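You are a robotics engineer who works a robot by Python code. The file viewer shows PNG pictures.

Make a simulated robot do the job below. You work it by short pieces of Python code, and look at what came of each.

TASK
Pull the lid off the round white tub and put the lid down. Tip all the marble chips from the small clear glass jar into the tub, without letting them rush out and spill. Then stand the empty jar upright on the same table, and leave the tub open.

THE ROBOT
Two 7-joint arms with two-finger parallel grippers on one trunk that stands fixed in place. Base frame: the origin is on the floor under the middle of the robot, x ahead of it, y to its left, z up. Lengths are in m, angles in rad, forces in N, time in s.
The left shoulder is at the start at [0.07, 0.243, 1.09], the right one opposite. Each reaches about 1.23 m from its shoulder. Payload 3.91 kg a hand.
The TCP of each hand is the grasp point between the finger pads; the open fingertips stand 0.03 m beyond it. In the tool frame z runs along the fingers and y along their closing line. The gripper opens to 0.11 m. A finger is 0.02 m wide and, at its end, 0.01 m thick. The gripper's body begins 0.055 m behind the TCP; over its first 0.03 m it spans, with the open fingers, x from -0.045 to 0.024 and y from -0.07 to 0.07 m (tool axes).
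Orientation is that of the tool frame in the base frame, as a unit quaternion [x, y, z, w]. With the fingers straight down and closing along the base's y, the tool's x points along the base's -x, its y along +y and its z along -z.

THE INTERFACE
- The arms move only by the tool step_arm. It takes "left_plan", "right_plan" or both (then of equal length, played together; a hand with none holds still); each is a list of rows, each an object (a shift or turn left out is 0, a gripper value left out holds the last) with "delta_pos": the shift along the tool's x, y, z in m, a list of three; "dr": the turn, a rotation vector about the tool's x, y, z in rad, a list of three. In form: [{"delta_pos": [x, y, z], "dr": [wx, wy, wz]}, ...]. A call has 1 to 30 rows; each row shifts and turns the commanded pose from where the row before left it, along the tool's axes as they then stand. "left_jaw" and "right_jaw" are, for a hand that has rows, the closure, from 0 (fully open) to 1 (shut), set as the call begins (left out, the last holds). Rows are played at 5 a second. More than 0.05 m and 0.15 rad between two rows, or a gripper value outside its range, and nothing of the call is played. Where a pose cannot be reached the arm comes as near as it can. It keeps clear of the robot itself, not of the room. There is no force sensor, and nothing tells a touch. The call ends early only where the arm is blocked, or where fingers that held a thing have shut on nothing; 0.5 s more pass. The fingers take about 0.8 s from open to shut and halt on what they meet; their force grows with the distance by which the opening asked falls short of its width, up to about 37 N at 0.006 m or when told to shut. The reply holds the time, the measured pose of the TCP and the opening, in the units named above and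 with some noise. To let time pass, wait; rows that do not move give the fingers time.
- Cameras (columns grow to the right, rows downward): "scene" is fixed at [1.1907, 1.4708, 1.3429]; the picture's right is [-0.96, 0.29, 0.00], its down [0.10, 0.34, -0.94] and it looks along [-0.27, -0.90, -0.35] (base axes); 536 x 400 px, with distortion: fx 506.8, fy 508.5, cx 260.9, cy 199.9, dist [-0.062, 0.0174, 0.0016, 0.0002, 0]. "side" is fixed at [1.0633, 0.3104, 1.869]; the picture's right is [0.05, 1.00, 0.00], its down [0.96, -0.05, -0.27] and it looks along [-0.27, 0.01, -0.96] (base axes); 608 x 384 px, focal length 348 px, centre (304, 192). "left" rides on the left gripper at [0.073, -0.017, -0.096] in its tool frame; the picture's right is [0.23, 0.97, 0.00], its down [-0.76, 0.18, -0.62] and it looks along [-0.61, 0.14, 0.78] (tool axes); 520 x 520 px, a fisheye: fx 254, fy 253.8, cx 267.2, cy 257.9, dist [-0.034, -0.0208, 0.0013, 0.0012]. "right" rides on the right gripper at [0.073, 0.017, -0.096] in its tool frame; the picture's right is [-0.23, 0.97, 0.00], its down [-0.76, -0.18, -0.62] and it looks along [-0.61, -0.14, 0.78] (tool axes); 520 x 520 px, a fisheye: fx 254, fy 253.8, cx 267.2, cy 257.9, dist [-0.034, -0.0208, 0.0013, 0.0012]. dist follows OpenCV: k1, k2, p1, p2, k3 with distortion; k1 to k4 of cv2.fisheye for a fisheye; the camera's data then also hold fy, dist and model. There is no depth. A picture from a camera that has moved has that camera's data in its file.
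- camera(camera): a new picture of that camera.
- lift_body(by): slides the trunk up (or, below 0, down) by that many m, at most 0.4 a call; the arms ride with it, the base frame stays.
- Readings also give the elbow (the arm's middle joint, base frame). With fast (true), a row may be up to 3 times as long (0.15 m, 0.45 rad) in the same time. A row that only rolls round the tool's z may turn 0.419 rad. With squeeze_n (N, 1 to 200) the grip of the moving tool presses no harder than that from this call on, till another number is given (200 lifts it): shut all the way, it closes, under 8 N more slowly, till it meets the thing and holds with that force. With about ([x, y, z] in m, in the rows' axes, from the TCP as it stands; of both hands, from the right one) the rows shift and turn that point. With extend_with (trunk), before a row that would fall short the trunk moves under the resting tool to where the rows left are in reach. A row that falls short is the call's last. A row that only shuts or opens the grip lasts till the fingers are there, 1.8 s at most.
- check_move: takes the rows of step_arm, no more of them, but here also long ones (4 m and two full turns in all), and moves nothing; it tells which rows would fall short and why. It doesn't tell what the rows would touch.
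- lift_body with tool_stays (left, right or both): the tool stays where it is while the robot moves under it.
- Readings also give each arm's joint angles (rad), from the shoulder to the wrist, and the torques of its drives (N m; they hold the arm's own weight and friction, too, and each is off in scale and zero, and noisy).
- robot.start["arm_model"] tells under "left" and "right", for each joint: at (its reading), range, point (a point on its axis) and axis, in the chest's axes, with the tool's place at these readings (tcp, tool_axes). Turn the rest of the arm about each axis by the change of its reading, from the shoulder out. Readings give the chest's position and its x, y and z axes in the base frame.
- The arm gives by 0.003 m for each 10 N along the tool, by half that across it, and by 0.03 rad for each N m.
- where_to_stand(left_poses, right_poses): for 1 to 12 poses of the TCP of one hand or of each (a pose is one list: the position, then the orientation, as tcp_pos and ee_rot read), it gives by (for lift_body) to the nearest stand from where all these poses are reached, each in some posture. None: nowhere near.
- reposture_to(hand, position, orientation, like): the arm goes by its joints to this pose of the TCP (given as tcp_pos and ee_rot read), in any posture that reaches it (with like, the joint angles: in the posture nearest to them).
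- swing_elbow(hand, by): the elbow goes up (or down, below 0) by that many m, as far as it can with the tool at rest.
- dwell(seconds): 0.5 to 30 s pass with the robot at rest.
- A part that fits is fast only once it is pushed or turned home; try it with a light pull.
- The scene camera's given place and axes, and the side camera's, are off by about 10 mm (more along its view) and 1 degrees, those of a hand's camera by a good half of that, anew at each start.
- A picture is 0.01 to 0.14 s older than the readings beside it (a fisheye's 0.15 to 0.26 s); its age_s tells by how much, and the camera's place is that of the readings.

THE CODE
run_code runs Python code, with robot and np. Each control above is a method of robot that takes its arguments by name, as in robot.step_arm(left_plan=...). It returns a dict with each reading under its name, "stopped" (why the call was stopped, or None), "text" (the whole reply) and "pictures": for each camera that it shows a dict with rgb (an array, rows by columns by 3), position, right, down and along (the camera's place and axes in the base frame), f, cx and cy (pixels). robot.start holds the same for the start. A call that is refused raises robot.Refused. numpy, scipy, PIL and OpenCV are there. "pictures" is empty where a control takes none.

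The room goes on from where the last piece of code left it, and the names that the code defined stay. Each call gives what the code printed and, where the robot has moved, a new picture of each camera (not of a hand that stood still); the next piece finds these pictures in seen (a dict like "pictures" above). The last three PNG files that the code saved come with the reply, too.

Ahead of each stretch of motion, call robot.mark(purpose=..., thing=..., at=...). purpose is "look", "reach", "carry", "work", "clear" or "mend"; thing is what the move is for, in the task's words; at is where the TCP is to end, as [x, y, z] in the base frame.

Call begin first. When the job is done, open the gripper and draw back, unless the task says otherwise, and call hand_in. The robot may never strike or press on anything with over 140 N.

Request:
begin()

```text
The code runs in /workdir/runs/start0.
time_s: 0.0
left_tcp_pos: [0.614, 0.5953, 1.1529]
left_ee_rot: [-0.001, 1.0, -0.001, -0.001]
left_finger_gap: 0.1099
left_joint angles: [1.791, 1.4, -1.307, 1.843, 1.744, -2.016, 0.487]
left_joint torques: [22.62, -7.19, 15.54, -3.17, 0.13, -0.19, 0.04]
left_elbow: [0.1904, 0.7694, 1.1268]
right_tcp_pos: [0.6407, -0.0197, 1.1393]
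right_ee_rot: [0.0, 1.0, -0.001, -0.001]
right_finger_gap: 0.1099
right_joint angles: [1.587, 0.49, -1.094, 1.941, -1.375, 2.011, -1.644]
right_joint torques: [42.29, 1.14, 14.74, 0.07, -0.4, 0.21, -0.01]
right_elbow: [0.5612, -0.4683, 1.1176]
trunk travel left (down, up): [-0.535, 0.405]
chest position: [0.0099, 0.0026, 1.089]
chest axes: [[1.0, -0.0002, -0.0084], [0.0002, 1.0, -0.0034], [0.0084, 0.0034, 1.0]]
at 0 s; pictures: scene, right, left, side
```

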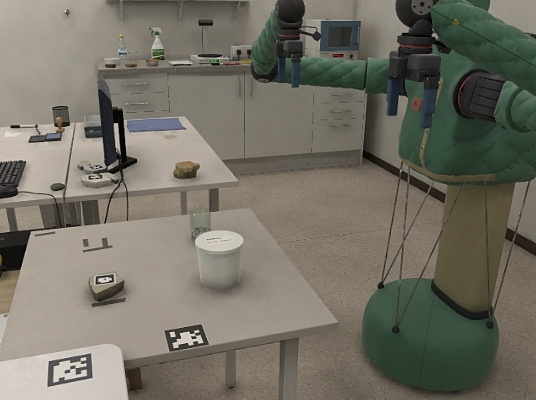

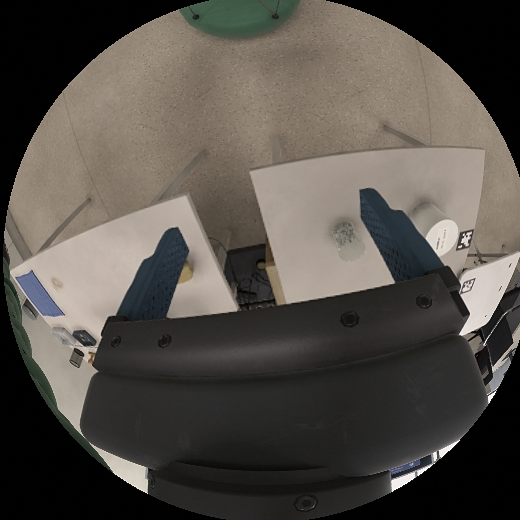

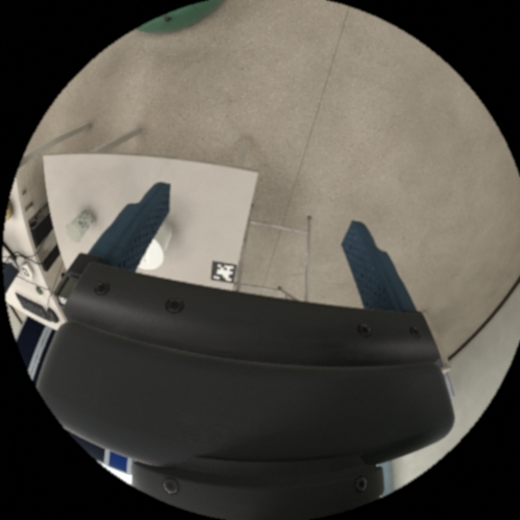

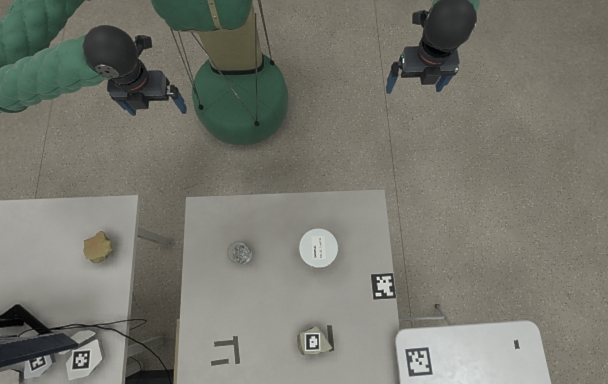

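```python
from PIL import Image
import cv2, json
S=robot.start
print(S.keys())
for k,v in S['pictures'].items():
    print(k,{a:(b if a!='rgb' else b.shape) for a,b in v.items()})
print(S['arm_model'])
def crop(p,box,name,s=6):
    im=Image.fromarray(p['rgb']).crop(box); im=im.resize((im.width*s,im.height*s),Image.BICUBIC); im.save(name)
P=S['pictures']
crop(P['scene'],(170,190,270,300),'a.png',8)
crop(P['side'],(210,210,360,290),'b.png',7)
crop(P['right'],(310,180,480,280),'c.png',6)
```

```text
dict_keys(['stopped', 'text', 'time_s', 'left_tcp_pos', 'left_ee_rot', 'left_finger_gap', 'left_joint angles', 'left_joint torques', 'left_elbow', 'right_tcp_pos', 'right_ee_rot', 'right_finger_gap', 'right_joint angles', 'right_joint torques', 'right_elbow', 'trunk travel left (down, up)', 'chest position', 'chest axes', 'pictures', 'arm_model'])
scene {'position': array([1.1907, 1.4708, 1.3429]), 'right': array([-0.9573,  0.2891,  0.    ]), 'down': array([ 0.1012,  0.3351, -0.9367]), 'along': array([-0.2708, -0.8967, -0.3501]), 'f': 506.8, 'cx': 260.9, 'cy': 199.9, 'fy': 508.5, 'dist': array([-0.062 ,  0.0174,  0.0016,  0.0002,  0.    ]), 'model': 'radial', 'age_s': 0.049, 'rgb': (400, 536, 3)}
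right {'position': array([ 0.5684, -0.0014,  1.2352]), 'right': array([ 0.2283,  0.9736, -0.0029]), 'down': array([ 0.7608, -0.1764,  0.6246]), 'along': array([ 0.6075, -0.1448, -0.781 ]), 'f': 254.0, 'cx': 267.2, 'cy': 257.9, 'fy': 253.8, 'dist': array([-0.034 , -0.0208,  0.0013,  0.0012]), 'model': 'fisheye', 'age_s': 0.236, 'rgb': (520, 520, 3)}
left {'position': array([0.5414, 0.579 , 1.2479]), 'right': array([-0.2273,  0.9738, -0.0014]), 'down': array([0.7626, 0.179 , 0.6216]), 'along': array([ 0.6055,  0.1403, -0.7834]), 'f': 254.0, 'cx': 267.2, 'cy': 257.9, 'fy': 253.8, 'dist': array([-0.034 , -0.0208,  0.0013,  0.0012]), 'model': 'fisheye', 'age_s': 0.195, 'rgb': (520, 520, 3)}
side {'position': array([1.0633, 0.3104, 1.869 ]), 'right': array([0.0498, 0.9988, 0.    ]), 'down': array([ 0.9617, -0.0479, -0.2701]), 'along': array([-0.2697,  0.0134, -0.9628]), 'f': 348.5, 'cx': 304.0, 'cy': 192.0, 'age_s': 0.03, 'rgb': (384, 608, 3)}
{'left': {'at': [1.79036, 1.40045, -1.30655, 1.84377, 1.74306, -2.0162, 0.48712], 'range': [[-1.15192, 2.96706], [-0.40143, 2.56563], [-2.56563, 2.56563], [0.03491, 2.51327], [-2.86234, 2.86234], [-2.00713, 2.00713], [-3.00197, 3.00197]], 'point': [[0.0609, 0.1521, 0.0018], [0.0609, 0.2388, 0.0021], [0.0877, 0.3986, 0.0088], [0.1824, 0.7655, 0.042], [0.3234, 0.7312, 0.1185], [0.5919, 0.587, 0.268], [0.5927, 0.5874, 0.213]], 'axis': [[0.0, -1.0, -0.0034], [-0.226, -0.0034, 0.9741], [-0.1652, -0.9854, -0.0417], [0.4689, -0.0413, -0.8823], [-0.791, 0.4248, -0.4403], [-0.4675, -0.8839, -0.0128], [-0.0153, -0.0064, 0.9999]], 'slides': [False, False, False, False, False, False, False], 'tcp': [0.5948, 0.5882, 0.078], 'tool_axes': [[-0.9999, -0.0004, -0.0153], [-0.0005, 1.0, 0.0064], [0.0153, 0.0064, -0.9999]]}, 'right': {'at': [1.58685, 0.48991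, -1.09502, 1.9415, -1.37602, 2.01062, -1.64393], 'range': [[-1.15192, 2.96706], [-0.40143, 2.56563], [-2.56563, 2.56563], [0.03491, 2.51327], [-2.86234, 2.86234], [-2.00713, 2.00713], [-3.00197, 3.00197]], 'point': [[0.0609, -0.1596, 0.0007], [0.0609, -0.2462, 0.0004], [0.204, -0.3226, 0.0036], [0.5531, -0.4717, 0.0287], [0.5986, -0.3336, 0.1046], [0.6189, -0.0281, 0.2512], [0.6197, -0.0278, 0.1962]], 'axis': [[0.0, -1.0, -0.0034], [0.0244, 0.0034, -0.9997], [0.8821, -0.4705, 0.0199], [-0.2372, -0.4073, 0.882], [0.0597, 0.9001, 0.4317], [-0.9972, 0.0733, -0.0149], [0.0153, 0.0054, -0.9999]], 'slides': [False, False, False, False, False, False, False], 'tcp': [0.6218, -0.0271, 0.0612], 'tool_axes': [[-0.9999, 0.0003, -0.0153], [0.0002, 1.0, 0.0054], [0.0153, 0.0054, -0.9999]]}}
at 0 s; pictures: a.png, b.png, c.png
```

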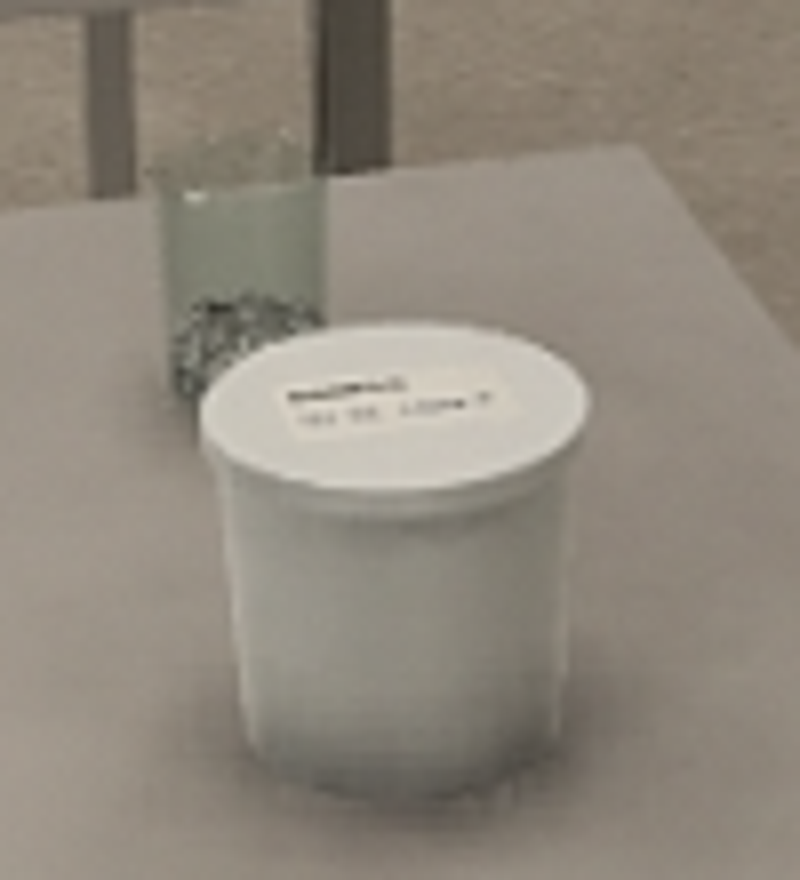

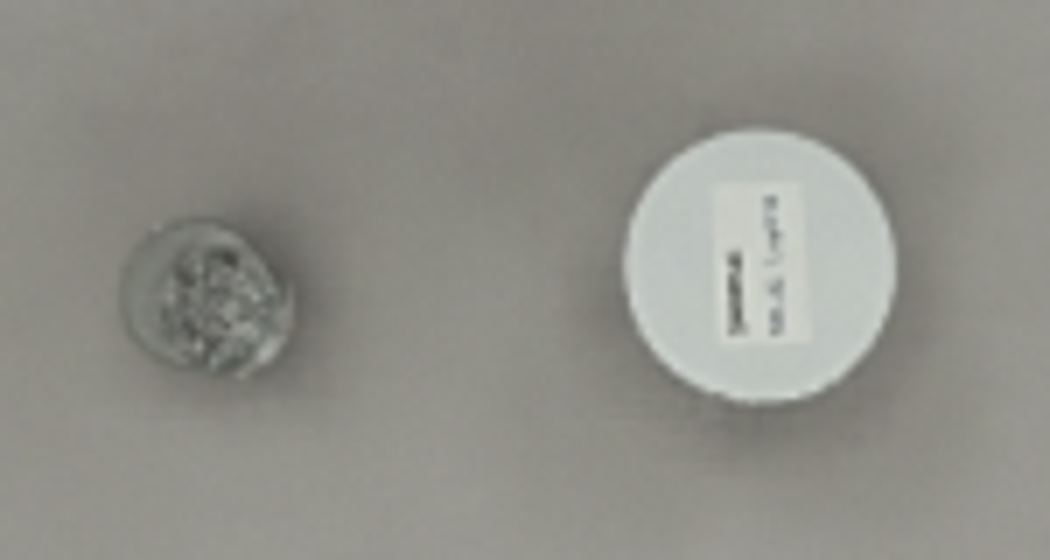

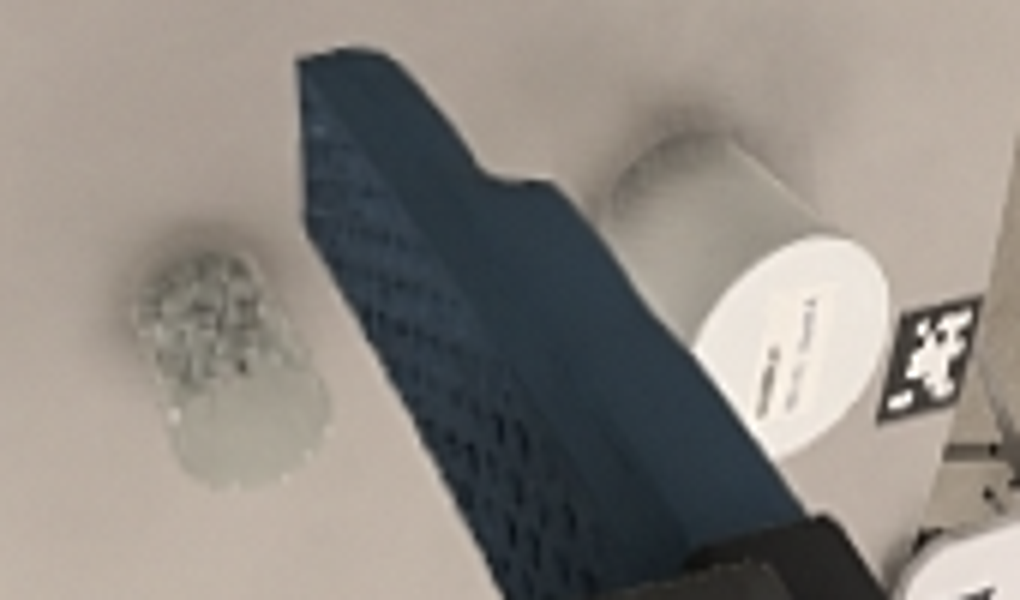

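```python
from scipy.spatial.transform import Rotation as Rot
from scipy.optimize import least_squares
def Kmat(p): return np.array([[p['f'],0,p['cx']],[0,p.get('fy',p['f']),p['cy']],[0,0,1.]])
def Rc(p): return np.array([p['right'],p['down'],p['along']],float)
def proj(p,X):
    X=np.atleast_2d(X); c=(X-np.array(p['position']))@Rc(p).T
    m=p.get('model'); K=Kmat(p)
    if m=='fisheye':
        r=np.hypot(c[:,0],c[:,1]); th=np.arctan2(r,c[:,2]); d=p['dist']
        td=th*(1+d[0]*th**2+d[1]*th**4+d[2]*th**6+d[3]*th**8)
        x=c[:,0]/np.maximum(r,1e-12)*td; y=c[:,1]/np.maximum(r,1e-12)*td
    else:
        x=c[:,0]/c[:,2]; y=c[:,1]/c[:,2]
        if m=='radial':
            k1,k2,p1,p2,k3=p['dist']; r2=x*x+y*y; f=1+k1*r2+k2*r2**2+k3*r2**3
            x,y=x*f+2*p1*x*y+p2*(r2+2*x*x), y*f+p1*(r2+2*y*y)+2*p2*x*y
    return np.c_[K[0,0]*x+K[0,2],K[1,1]*y+K[1,2]]
def ray(p,uv):
    uv=np.atleast_2d(np.array(uv,float)); K=Kmat(p); m=p.get('model')
    x=(uv[:,0]-K[0,2])/K[0,0]; y=(uv[:,1]-K[1,2])/K[1,1]
    if m=='fisheye':
        td=np.hypot(x,y); th=td.copy(); d=p['dist']
        for i in range(30): th=td/(1+d[0]*th**2+d[1]*th**4+d[2]*th**6+d[3]*th**8)
        c=np.c_[x/td*np.sin(th),y/td*np.sin(th),np.cos(th)]
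    elif m=='radial':
        u=cv2.undistortPoints(uv.reshape(-1,1,2),K,np.array(p['dist'])).reshape(-1,2); c=np.c_[u,np.ones(len(u))]
    else: c=np.c_[x,y,np.ones(len(x))]
    d=c@Rc(p); return d/np.linalg.norm(d,axis=1)[:,None]
def onz(p,uv,z):
    d=ray(p,uv); o=np.array(p['position']); return o+d*((z-o[2])/d[:,2])[:,None]
def tri(obs):
    A=np.zeros((3,3)); b=np.zeros(3)
    for p,uv in obs:
        d=ray(p,uv)[0]; M=np.eye(3)-np.outer(d,d); A+=M; b+=M@np.array(p['position'])
    X=np.linalg.solve(A,b); return X,[np.round(proj(p,X)[0]-uv,1) for p,uv in obs]
def avg(cam,n=6):
    ps=[robot.camera(camera=cam)['pictures'][cam] for i in range(n)]
    p=dict(ps[-1]); p['rgb']=np.mean([q['rgb'].astype(float) for q in ps],0).round().astype(np.uint8)
    for k in ['position','right','down','along']: p[k]=np.mean([q[k] for q in ps],0)
    return p
A0={c:avg(c) for c in ['scene','side','left','right']}
crop(A0['scene'],(0,180,350,400),'a.png',4)
crop(A0['side'],(160,170,460,384),'b.png',4)
crop(A0['right'],(240,130,510,310),'c.png',5)
print(robot.camera(camera='side')['text'])
```

```text
taken
at 0 s; pictures: a.png, b.png, c.png
```

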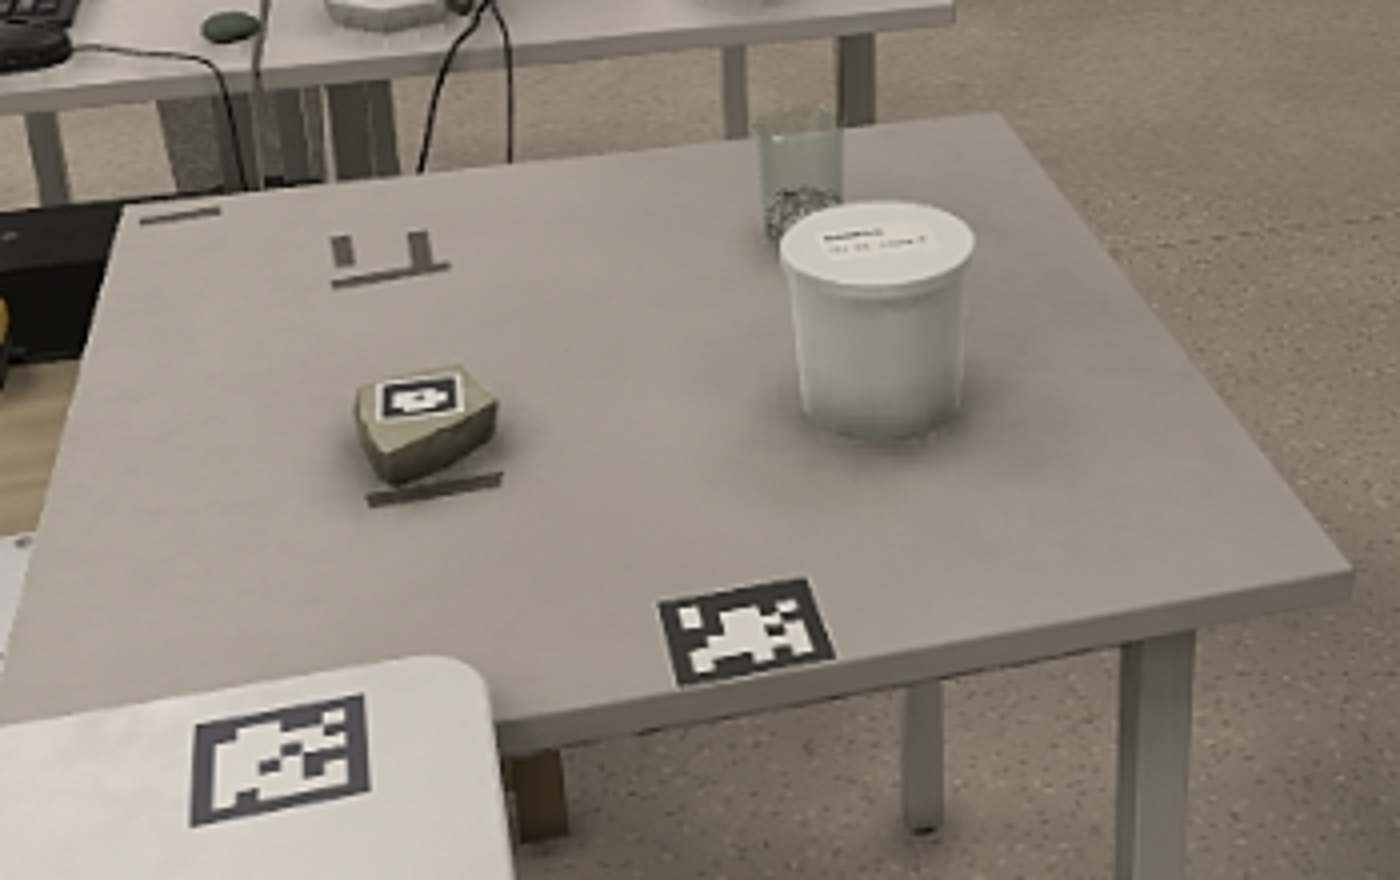

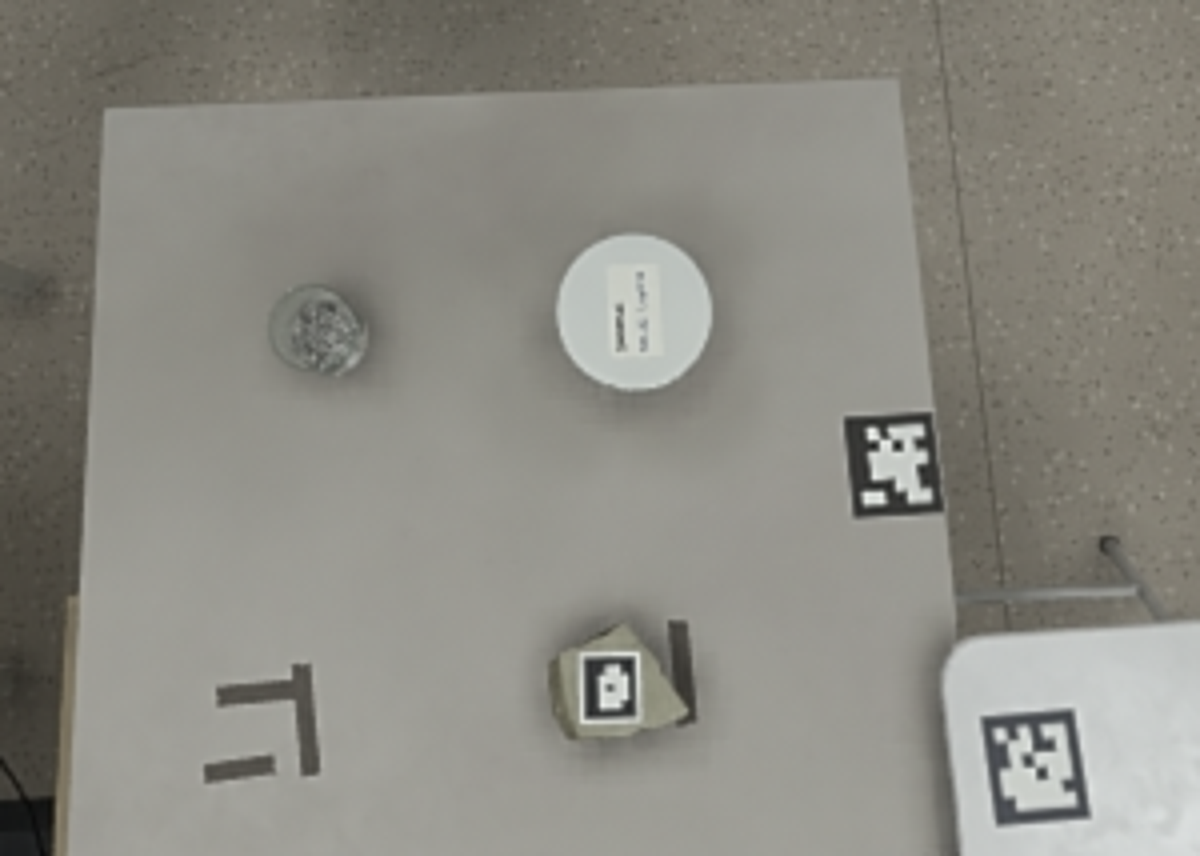

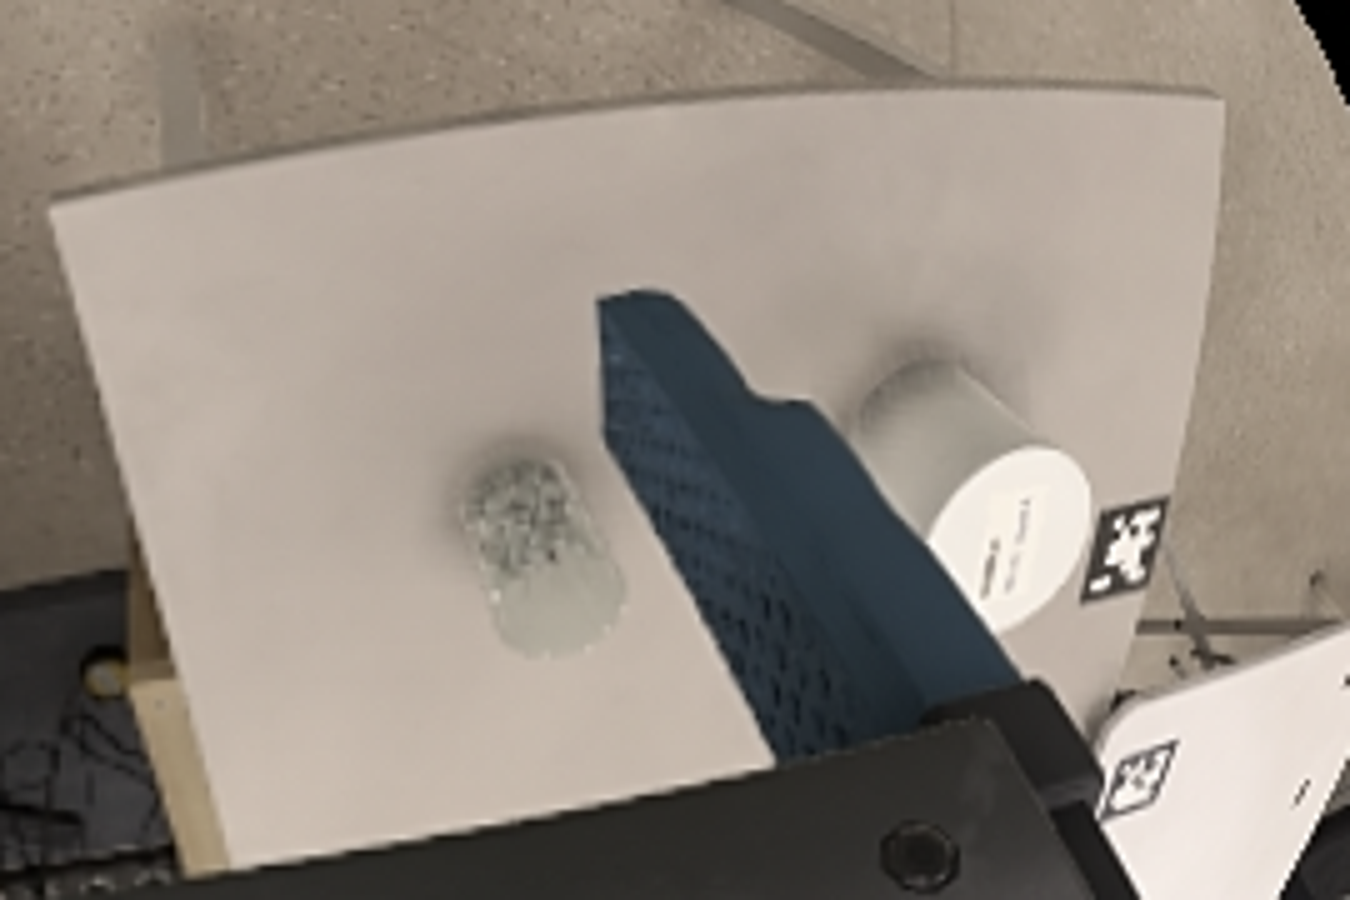

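```python
crop(A0['left'],(30,140,280,300),'a.png',5)
crop(A0['scene'],(240,0,460,140),'b.png',6)
crop(A0['side'],(80,0,500,130),'c.png',3)
```

```text
at 0 s; pictures: a.png, b.png, c.png
```

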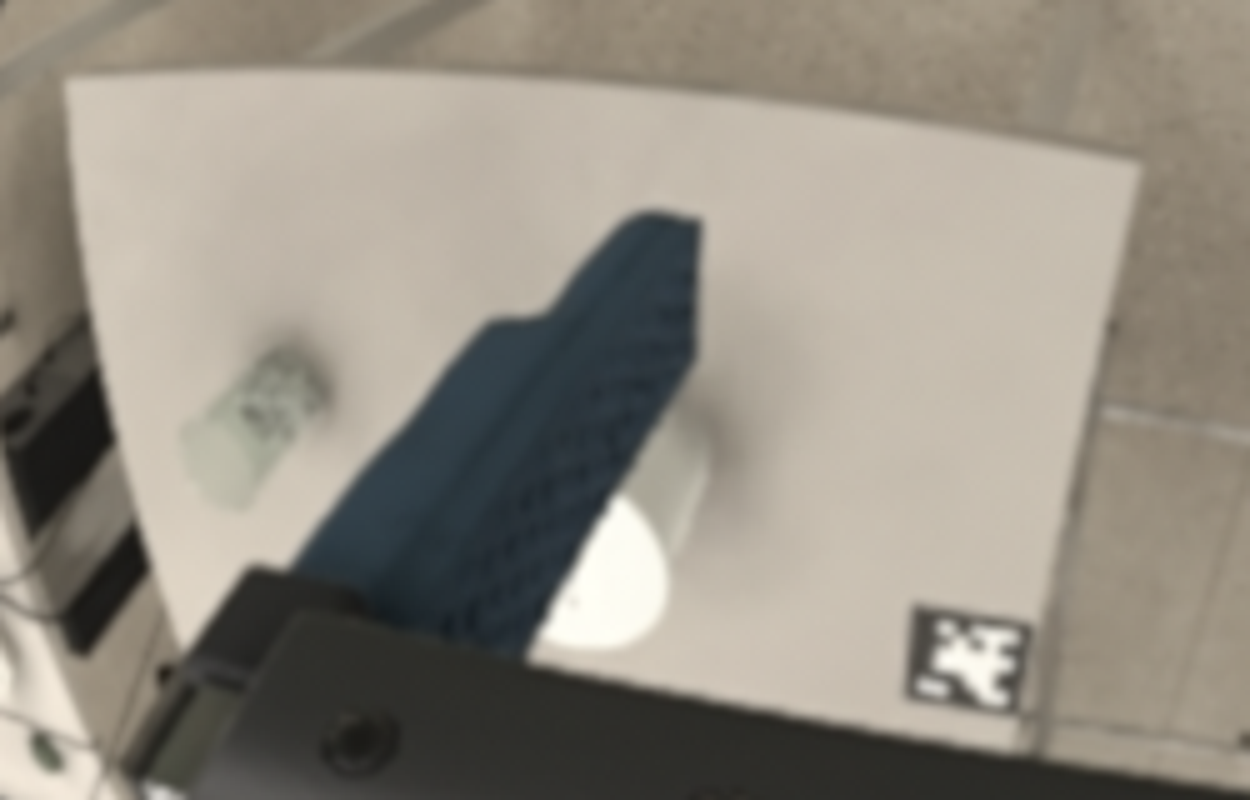

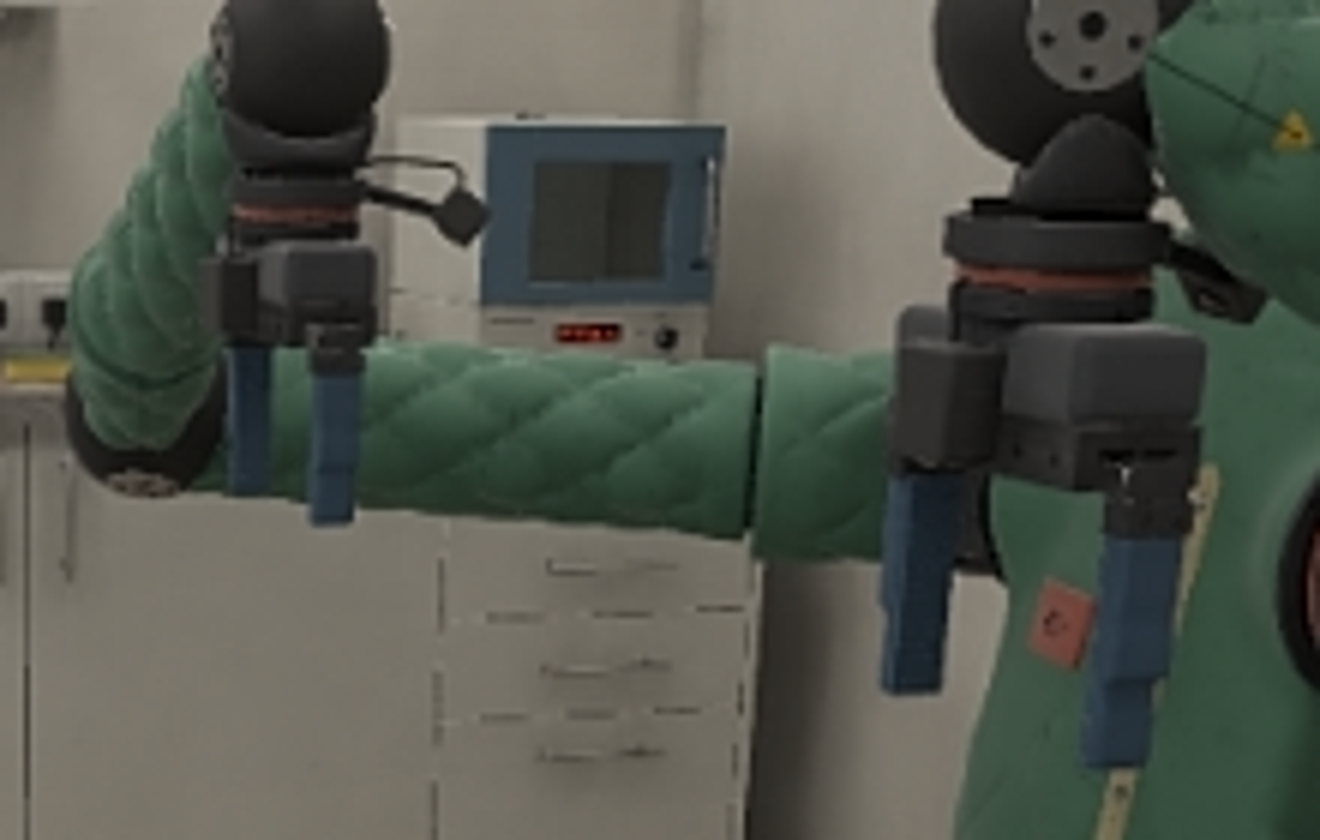

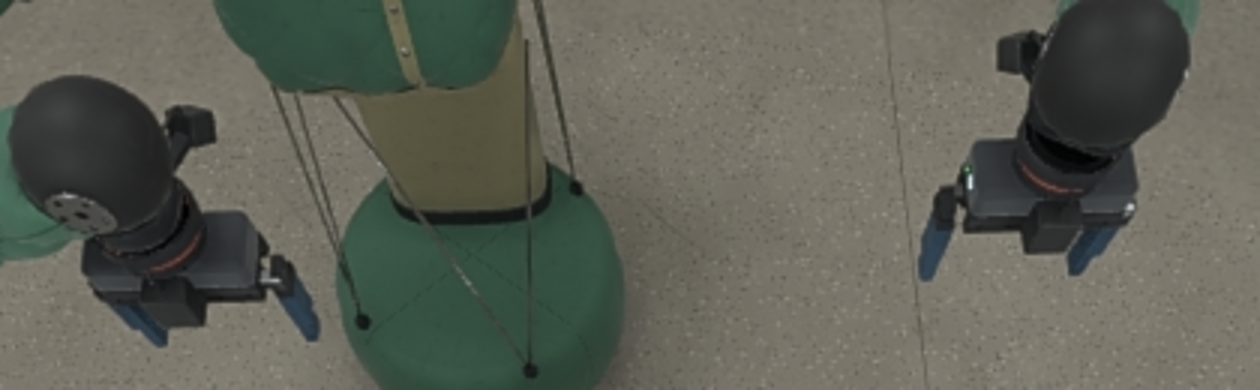

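```python
def cv_(o,s): return lambda u,v: np.array([o[0]+u/s-.5,o[1]+v/s-.5])
sc=cv_((0,180),4); sd=cv_((160,170),4); rr=cv_((240,130),5); ll=cv_((30,140),5); sc2=cv_((240,0),6); sd2=cv_((80,0),3)
pts={'C1':dict(scene=sc(1000,113),side=sd(105,109),right=rr(49,210),left=ll(65,80)),
'C2':dict(scene=sc(1353,568),side=sd(897,79),right=rr(1224,101),left=ll(1141,165)),
'T1':dict(scene=sc(808,577),side=sd(844,417),right=rr(1102,510),left=ll(914,604)),
'T2':dict(scene=sc(836,657),side=sd(932,412),right=rr(1169,497),left=ll(1033,624)),
'T3':dict(scene=sc(678,687),side=sd(943,512),right=rr(1148,590),left=ll(1019,714)),
'T4':dict(scene=sc(657,602),side=sd(854,517),right=rr(1080,604),left=ll(905,698)),
'Ta':dict(scene=sc(501,479),side=sd(677,621)),
'Tb':dict(scene=sc(450,266),side=sd(301,664)),
'Tc':dict(scene=sc(332,285),side=sd(310,775)),
'Td':dict(scene=sc(340,236),side=sd(205,774)),
'Te':dict(scene=sc(417,232),side=sd(217,697)),
'U1':dict(scene=sc(363,693),side=sd(981,716),right=rr(1117,761)),
'U2':dict(scene=sc(371,790),side=sd(1074,709),right=rr(1177,740)),
'U3':dict(scene=sc(190,828),side=sd(1089,817),right=rr(1161,797)),
'U4':dict(scene=sc(194,724),side=sd(997,826),right=rr(1101,820)),
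}
for k,o in pts.items(): print(k,*tri([(A0[c],uv) for c,uv in o.items()]))
def pose(r,h): return np.array(r[h+'_tcp_pos']),Rot.from_quat(r[h+'_ee_rot']).as_matrix()
pl,Rl=pose(S,'left'); pr,Rr=pose(S,'right')
known=[('scene',pr+Rr@[0,.06,.03],sc2(332,523)),('scene',pr+Rr@[0,-.06,.03],sc2(249,492)),('scene',pl+Rl@[0,.06,.03],sc2(1115,766)),('scene',pl+Rl@[0,-.06,.03],sc2(912,691)),
('side',pr+Rr@[0,.06,.03],sd2(313,333)),('side',pr+Rr@[0,-.06,.03],sd2(162,339)),('side',pl+Rl@[0,-.06,.03],sd2(926,273)),('side',pl+Rl@[0,.06,.03],sd2(1075,268)),
('right',pr+Rr@[.01,.055,.03],rr(598,300)),('right',pr+Rr@[-.01,.055,.03],rr(604,435)),('left',pl+Rl@[.01,-.055,.03],ll(702,220)),('left',pl+Rl@[-.01,-.055,.03],ll(697,355))]
for c,X,uv in known: print(c,proj(A0[c],X)[0]-uv)
```

```text
C1 [ 0.74113127 -0.08558001  0.7031134 ] [array([5.7, 1.6]), array([-0.9,  2.2]), array([-0.8,  1.6]), array([-1.1,  2.8])]
C2 [0.74033683 0.60169684 0.69278258] [array([3.6, 0.5]), array([-1.5,  0.8]), array([ 0.1, -0.4]), array([-0.3,  2.8])]
T1 [1.02797909 0.52762395 0.69129713] [array([6.6, 2.1]), array([-1.1,  1.5]), array([-0.6,  0.7]), array([-0.2,  3.1])]
T2 [1.02782088 0.59932584 0.69004972] [array([6.5, 1.7]), array([-1.5,  1.6]), array([-0.5,  0.2]), array([0.2, 3.2])]
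T3 [1.10795549 0.60122396 0.68840022] [array([7.8, 2.3]), array([-0.9,  1.9]), array([-1. , -0.1]), array([-0.1,  3.8])]
T4 [1.10839489 0.52857413 0.68979482] [array([8.1, 2.8]), array([-0.9,  2. ]), array([-0.9,  0.8]), array([-0.2,  3.3])]
Ta [1.18663064 0.38225467 0.70176445] [array([ 5.8, -0.2]), array([0.1, 4.7])]
Tb [1.2054506  0.08825151 0.70833994] [array([ 5.8, -0. ]), array([-0.3,  5.7])]
Tc [1.28610326 0.09542404 0.70698782] [array([6.4, 0.2]), array([-0.2,  6.5])]
Td [1.28162651 0.01594221 0.70920939] [array([6.3, 0.2]), array([-0.4,  6.7])]
Te [1.22683606 0.0238718  0.70936277] [array([6. , 0.1]), array([-0.4,  6.2])]
U1 [1.2601202  0.60612498 0.72097092] [array([7.9, 2.1]), array([-0.1,  3.6]), array([0. , 1.7])]
U2 [1.25766992 0.67794604 0.72064148] [array([7.4, 1.7]), array([0.1, 3.2]), array([-0. ,  1.4])]
U3 [1.33178705 0.68421819 0.72040164] [array([9.8, 2.3]), array([2., 3.]), array([-1.1,  2.3])]
U4 [1.33497285 0.61246624 0.72153927] [array([9.5, 2.9]), array([1.3, 3.4]), array([-0.8,  2.5])]
scene [3.76965411 7.45592588]
scene [4.29316074 7.01972763]
scene [0.56578972 7.19367241]
scene [1.70890552 7.0904769 ]
side [-0.23967519  3.55487157]
side [0.1093294  3.74192176]
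side [-0.51770714  1.66869199]
side [-0.90574413  1.11924657]
right [-1.70263148  0.5919448 ]
right [-1.38414195  3.59214234]
left [4.04970199 8.27163246]
left [ 3.8546388  11.30167995]
at 0 s; pictures: none, as the robot has not moved
```

```python
def corr(p,d):
    # d: 3 shift (camera axes), 3 rotvec (camera axes)
    q=dict(p); R=Rc(p); q['position']=np.array(p['position'])+d[:3]@R
    R2=Rot.from_rotvec(d[3:]).as_matrix().T@R
    q['right'],q['down'],q['along']=R2; return q
cams=['scene','side','left','right']
names=list(pts)
def unpack(x):
    D={c:x[6*i:6*i+6] for i,c in enumerate(cams)}; zt,zu=x[24:26]
    X={n:np.r_[x[26+2*i:28+2*i], zu if n[0]=='U' else zt] for i,n in enumerate(names)}
    return D,X
def res(x):
    D,X=unpack(x); C={c:corr(A0[c],D[c]) for c in cams}; r=[]
    for n,o in pts.items():
        for c,uv in o.items(): r+=list((proj(C[c],X[n])[0]-uv)/0.5)
    for c,Xk,uv in known: r+=list((proj(C[c],Xk)[0]-uv)/(0.8 if c in('scene','side') else 2.5))
    for c in cams:
        s=[.007,.007,.012,.012,.012,.012] if c in('scene','side') else [.004,.004,.006,.007,.007,.007]
        r+=list(D[c]/s)
    return np.array(r)
x0=np.r_[np.zeros(24),.7,.72,np.concatenate([tri([(A0[c],uv) for c,uv in pts[n].items()])[0][:2] for n in names])]
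sol=least_squares(res,x0); D,X=unpack(sol.x)
np.set_printoptions(precision=4,suppress=True,linewidth=150)
print(sol.cost,len(sol.fun)); print(D); print(X)
cov=np.linalg.inv(sol.jac.T@sol.jac); print(np.sqrt(np.diag(cov))[24:32])
print(np.round(sol.fun,1))
C0={c:corr(A0[c],D[c]) for c in cams}
```

```text
20.993631034021497 140
{'scene': array([-0.0012,  0.0076,  0.0241, -0.0058,  0.011 , -0.0071]), 'side': array([ 0.0021,  0.0005, -0.    , -0.0061, -0.0012, -0.0092]), 'left': array([ 0.003 ,  0.0052, -0.0029, -0.0093,  0.0052,  0.0037]), 'right': array([-0.0025,  0.0017, -0.0034, -0.0001,  0.002 ,  0.0006])}
{'C1': array([ 0.7421, -0.0863,  0.6905]), 'C2': array([0.7422, 0.609 , 0.6905]), 'T1': array([1.0289, 0.5346, 0.6905]), 'T2': array([1.0285, 0.6065, 0.6905]), 'T3': array([1.108 , 0.6082, 0.6905]), 'T4': array([1.1088, 0.5353, 0.6905]), 'Ta': array([1.1815, 0.3881, 0.6905]), 'Tb': array([1.2007, 0.0903, 0.6905]), 'Tc': array([1.2812, 0.0983, 0.6905]), 'Td': array([1.2771, 0.0171, 0.6905]), 'Te': array([1.2222, 0.0249, 0.6905]), 'U1': array([1.2558, 0.6121, 0.7204]), 'U2': array([1.2528, 0.6834, 0.7204]), 'U3': array([1.3274, 0.6876, 0.7204]), 'U4': array([1.3307, 0.6163, 0.7204])}
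[0.0022 0.0024 0.0017 0.0023 0.0016 0.0017 0.0022 0.0017]
[-0.  -0.3 -0.2  0.1  0.2  0.1  0.1 -0.3 -0.4 -0.3  0.8 -0.2  0.2 -0.1 -0.2 -0.2 -0.5  0.4 -0.1 -0.1 -0.1 -0.1  0.1 -0.7 -0.4 -0.  -0.7  0.3  0.2
 -0.6  0.7 -0.3  0.4 -0.4  0.2  0.5 -0.2 -1.3 -0.2  1.4  0.6  0.4 -0.2  0.5 -0.1  0.2 -0.2  0.2  0.2 -0.2  0.1  0.2 -0.1 -0.1  0.  -0.1  0.1 -0.2
  0.1  0.1  0.   0.  -0.   0.  -0.  -0.1  0.   0.  -0.1 -0.2 -0.6  0.4  1.5 -0.4 -0.6  0.1 -0.8 -0.3  1.1 -0.9  0.3 -0.2  1.2 -0.5 -1.7  1.5  0.4
  0.8 -0.  -0.5 -1.   1.4  0.   0.6  0.4  0.1 -0.1 -0.1  0.1 -0.2 -0.1  0.1  0.3 -0.2  0.1 -0.1 -0.2 -0.2 -0.2 -0.2 -0.1  0.7  0.1 -0.3  0.   0.8
 -0.2  1.1  2.  -0.5  0.9 -0.6  0.3  0.1 -0.  -0.5 -0.1 -0.8  0.7  1.3 -0.5 -1.3  0.7  0.5 -0.6  0.4 -0.6 -0.   0.3  0.1]
at 0 s; pictures: none, as the robot has not moved
```

```python
ZT=0.6905
crop(A0['scene'],(180,195,255,300),'a.png',10)
crop(A0['side'],(220,220,345,275),'b.png',10)
crop(A0['right'],(320,190,470,270),'c.png',9)
```

```text
at 0 s; pictures: a.png, b.png, c.png
```

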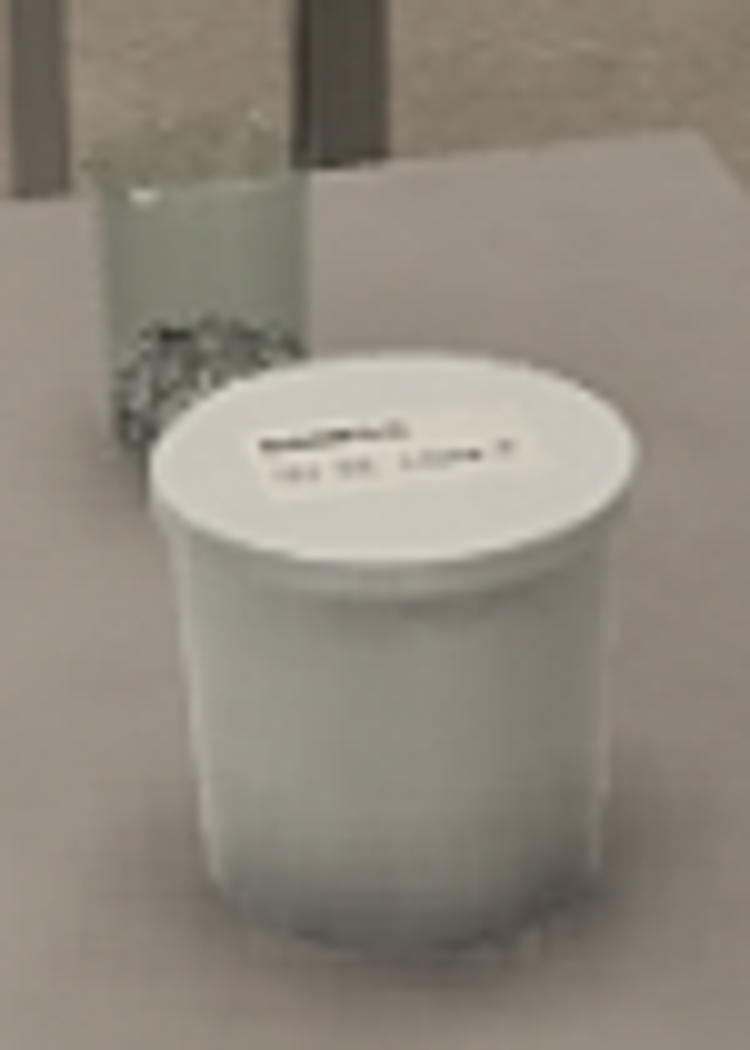

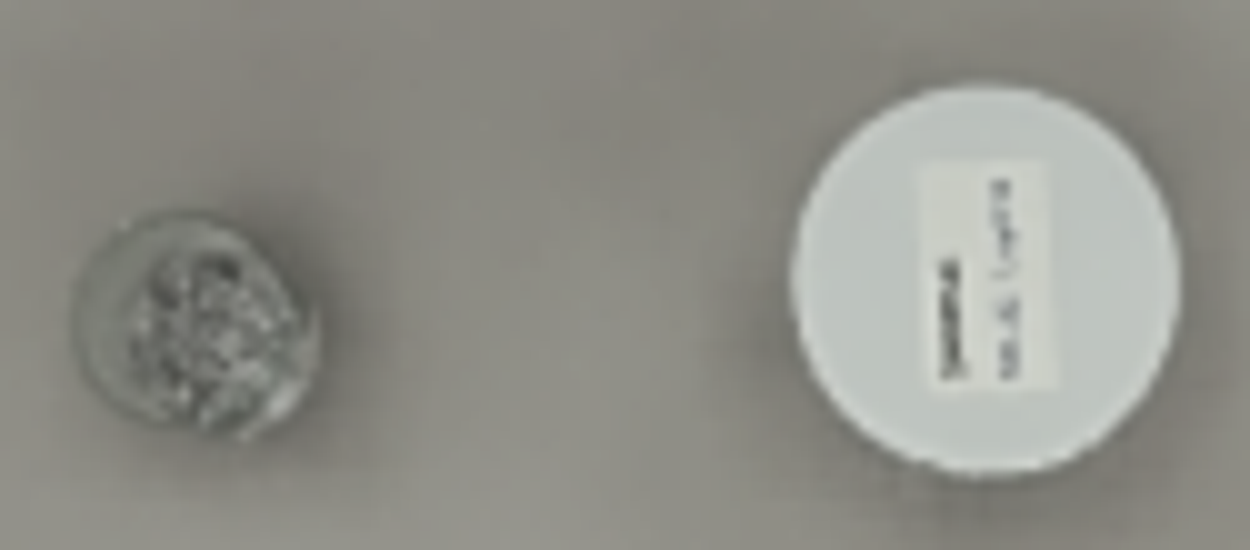

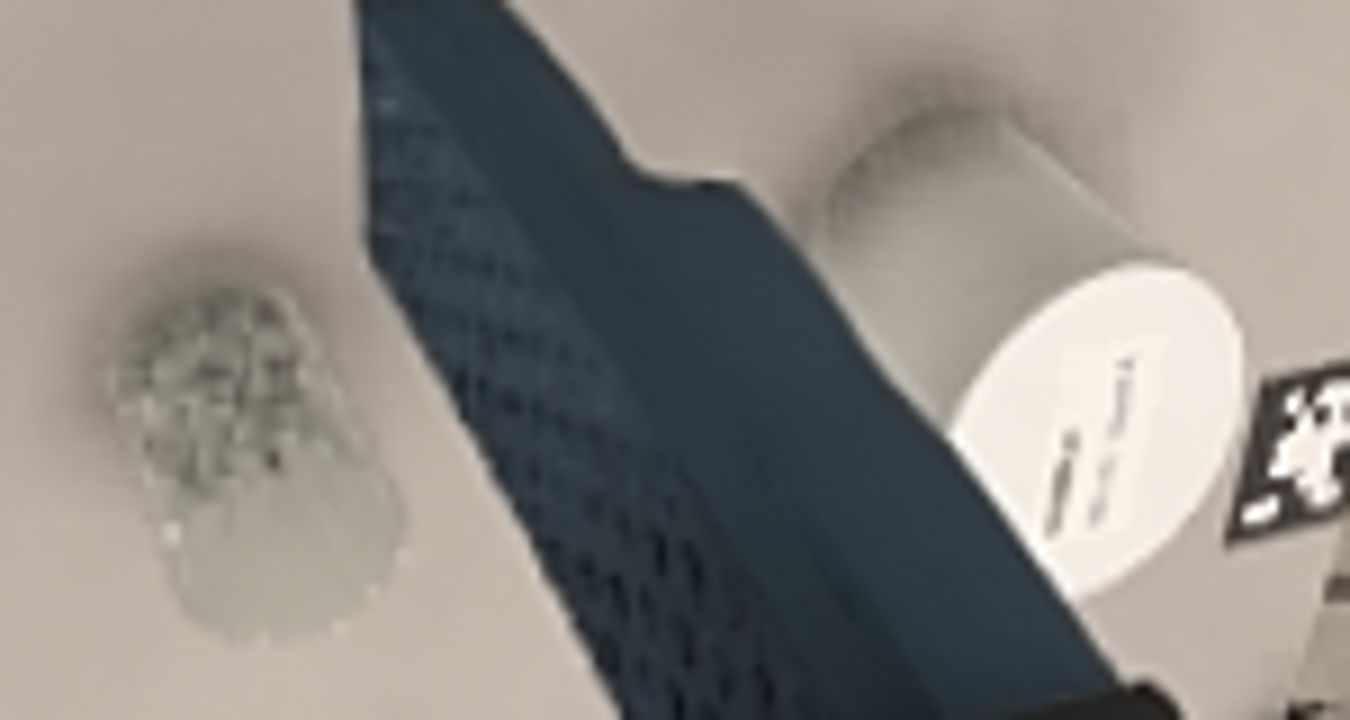

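```python
a=cv_((180,195),10); b=cv_((220,220),10); c=cv_((320,190),9)
def circ(cx,cy,z,r,n=360):
    t=np.linspace(0,2*np.pi,n); return np.c_[cx+r*np.cos(t),cy+r*np.sin(t),np.full(n,z)]
def cres(p,uvs,cx,cy,z,r):
    P=proj(p,circ(cx,cy,z,r,721)); out=[]
    for uv in uvs:
        i=np.argmin(((P[:-1]-uv)**2).sum(1)); t=P[i+1]-P[i]; t/=np.linalg.norm(t); d=uv-P[i]; out.append(t[0]*d[1]-t[1]*d[0])
    return out
lidobs=[(C0['scene'],[a(152,478),a(220,392),a(310,360),a(420,350),a(560,378),a(637,445),a(570,525),a(400,563),a(250,548)]),
(C0['side'],[b(790,280),b(985,81),b(1182,280),b(990,478),b(846,140),b(1126,141),b(850,420),b(1125,420)]),
(C0['right'],[c(950,432),c(1020,332),c(1140,263),c(1225,300),c(1244,375),c(1205,490),c(1090,596)]),
(C0['left'],[ll(615,495),ll(655,535),ll(668,590),ll(640,638),ll(590,650),ll(540,638)])]
s=least_squares(lambda x:np.concatenate([cres(p,u,*x) for p,u in lidobs]),[.93,.36,.81,.06],diff_step=1e-4); print('lid',s.x,s.fun.round(1)); LID=s.x
footobs=[(C0['scene'],[a(212,885),a(300,940),a(410,957),a(520,930),a(598,870)]),(C0['right'],[c(825,215),c(870,145),c(950,103),c(1000,115)])]
s=least_squares(lambda x:np.concatenate([cres(p,u,LID[0],LID[1],x[0],x[1]) for p,u in footobs]),[.69,.05],diff_step=1e-4); print('foot',s.x,s.fun.round(1))
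jt=[(C0['scene'],[a(92,165),a(145,197),a(210,197),a(280,178),a(170,122),a(255,115)]),(C0['side'],[b(72,320),b(122,228),b(190,208),b(120,410)]),(C0['right'],[c(168,580),c(230,637),c(280,640),c(340,628),c(400,555),c(402,500)]),(C0['left'],[ll(181,440),ll(195,485),ll(235,510)])]
s=least_squares(lambda x:np.concatenate([cres(p,u,*x) for p,u in jt]),[.93,.11,.78,.035],diff_step=1e-4); print('jar top',s.x,s.fun.round(1)); JT=s.x
jb=[(C0['side'],[b(322,345),b(290,415),b(235,440)]),(C0['right'],[c(108,385),c(150,310),c(230,283),c(290,295)]),(C0['scene'],[a(113,440),a(150,470)])]
s=least_squares(lambda x:np.concatenate([cres(p,u,x[0],x[1],ZT,x[2]) for p,u in jb]),[.93,.11,.035],diff_step=1e-4); print('jar bot',s.x,s.fun.round(1)); JB=s.x
def over(p,box,curves,name,s=8):
    im=Image.fromarray(p['rgb']).crop(box); im=np.array(im.resize((im.width*s,im.height*s),Image.BICUBIC))
    for i,cu in enumerate(curves):
        uv=(proj(p,cu)+.5-box[:2])*s
        col=[(255,0,0),(0,200,255),(255,255,0),(255,0,255),(0,255,0)][i%5]
        for q in uv[::(4 if len(uv)>50 else 1)]:
            if np.all(np.abs(q)<1e4): cv2.circle(im,(int(round(q[0])),int(round(q[1]))),1 if len(uv)>10 else 3,col,-1)
    Image.fromarray(im).save(name)
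cur=[circ(*LID),circ(LID[0],LID[1],LID[2]-.01,LID[3]),circ(LID[0],LID[1],ZT,.051),circ(*JT),circ(JB[0],JB[1],ZT,JB[2]),circ(LID[0],LID[1],.79,.054),circ(LID[0],LID[1],.74,.0525)]
over(C0['scene'],(180,195,255,300),cur,'a.png',10); over(C0['right'],(320,190,470,270),cur,'c.png',9)
```

```text
lid [0.948  0.3613 0.8007 0.0593] [-0.1 -0.5  0.   0.2 -0.2 -0.2 -0.2  0.   0.2  0.   0.5  0.2  0.   0.2  0.5 -0.1  0.   0.1 -0.3  0.2 -0.1 -0.4 -0.5  0.  -0.8  0.1  0.1  0.2  0.1
  0.2]
foot [0.6917 0.0498] [-0.2 -0.2  0.4 -0.1  0.  -0.6 -0.   0.5  0.1]
jar top [0.947  0.1114 0.7806 0.0325] [ 0.1  0.2 -0.2 -0.8 -0.4  0.3 -0.2  0.   0.3  0.   0.6 -0.2 -0.4  0.4 -0.   0.1 -0.7 -0.3  0.1]
jar bot [0.9485 0.1122 0.0304] [ 0.4  0.2  0.1  0.7 -0.4 -0.6  0.6 -0.3 -1.2]
at 0 s; pictures: a.png, c.png
```

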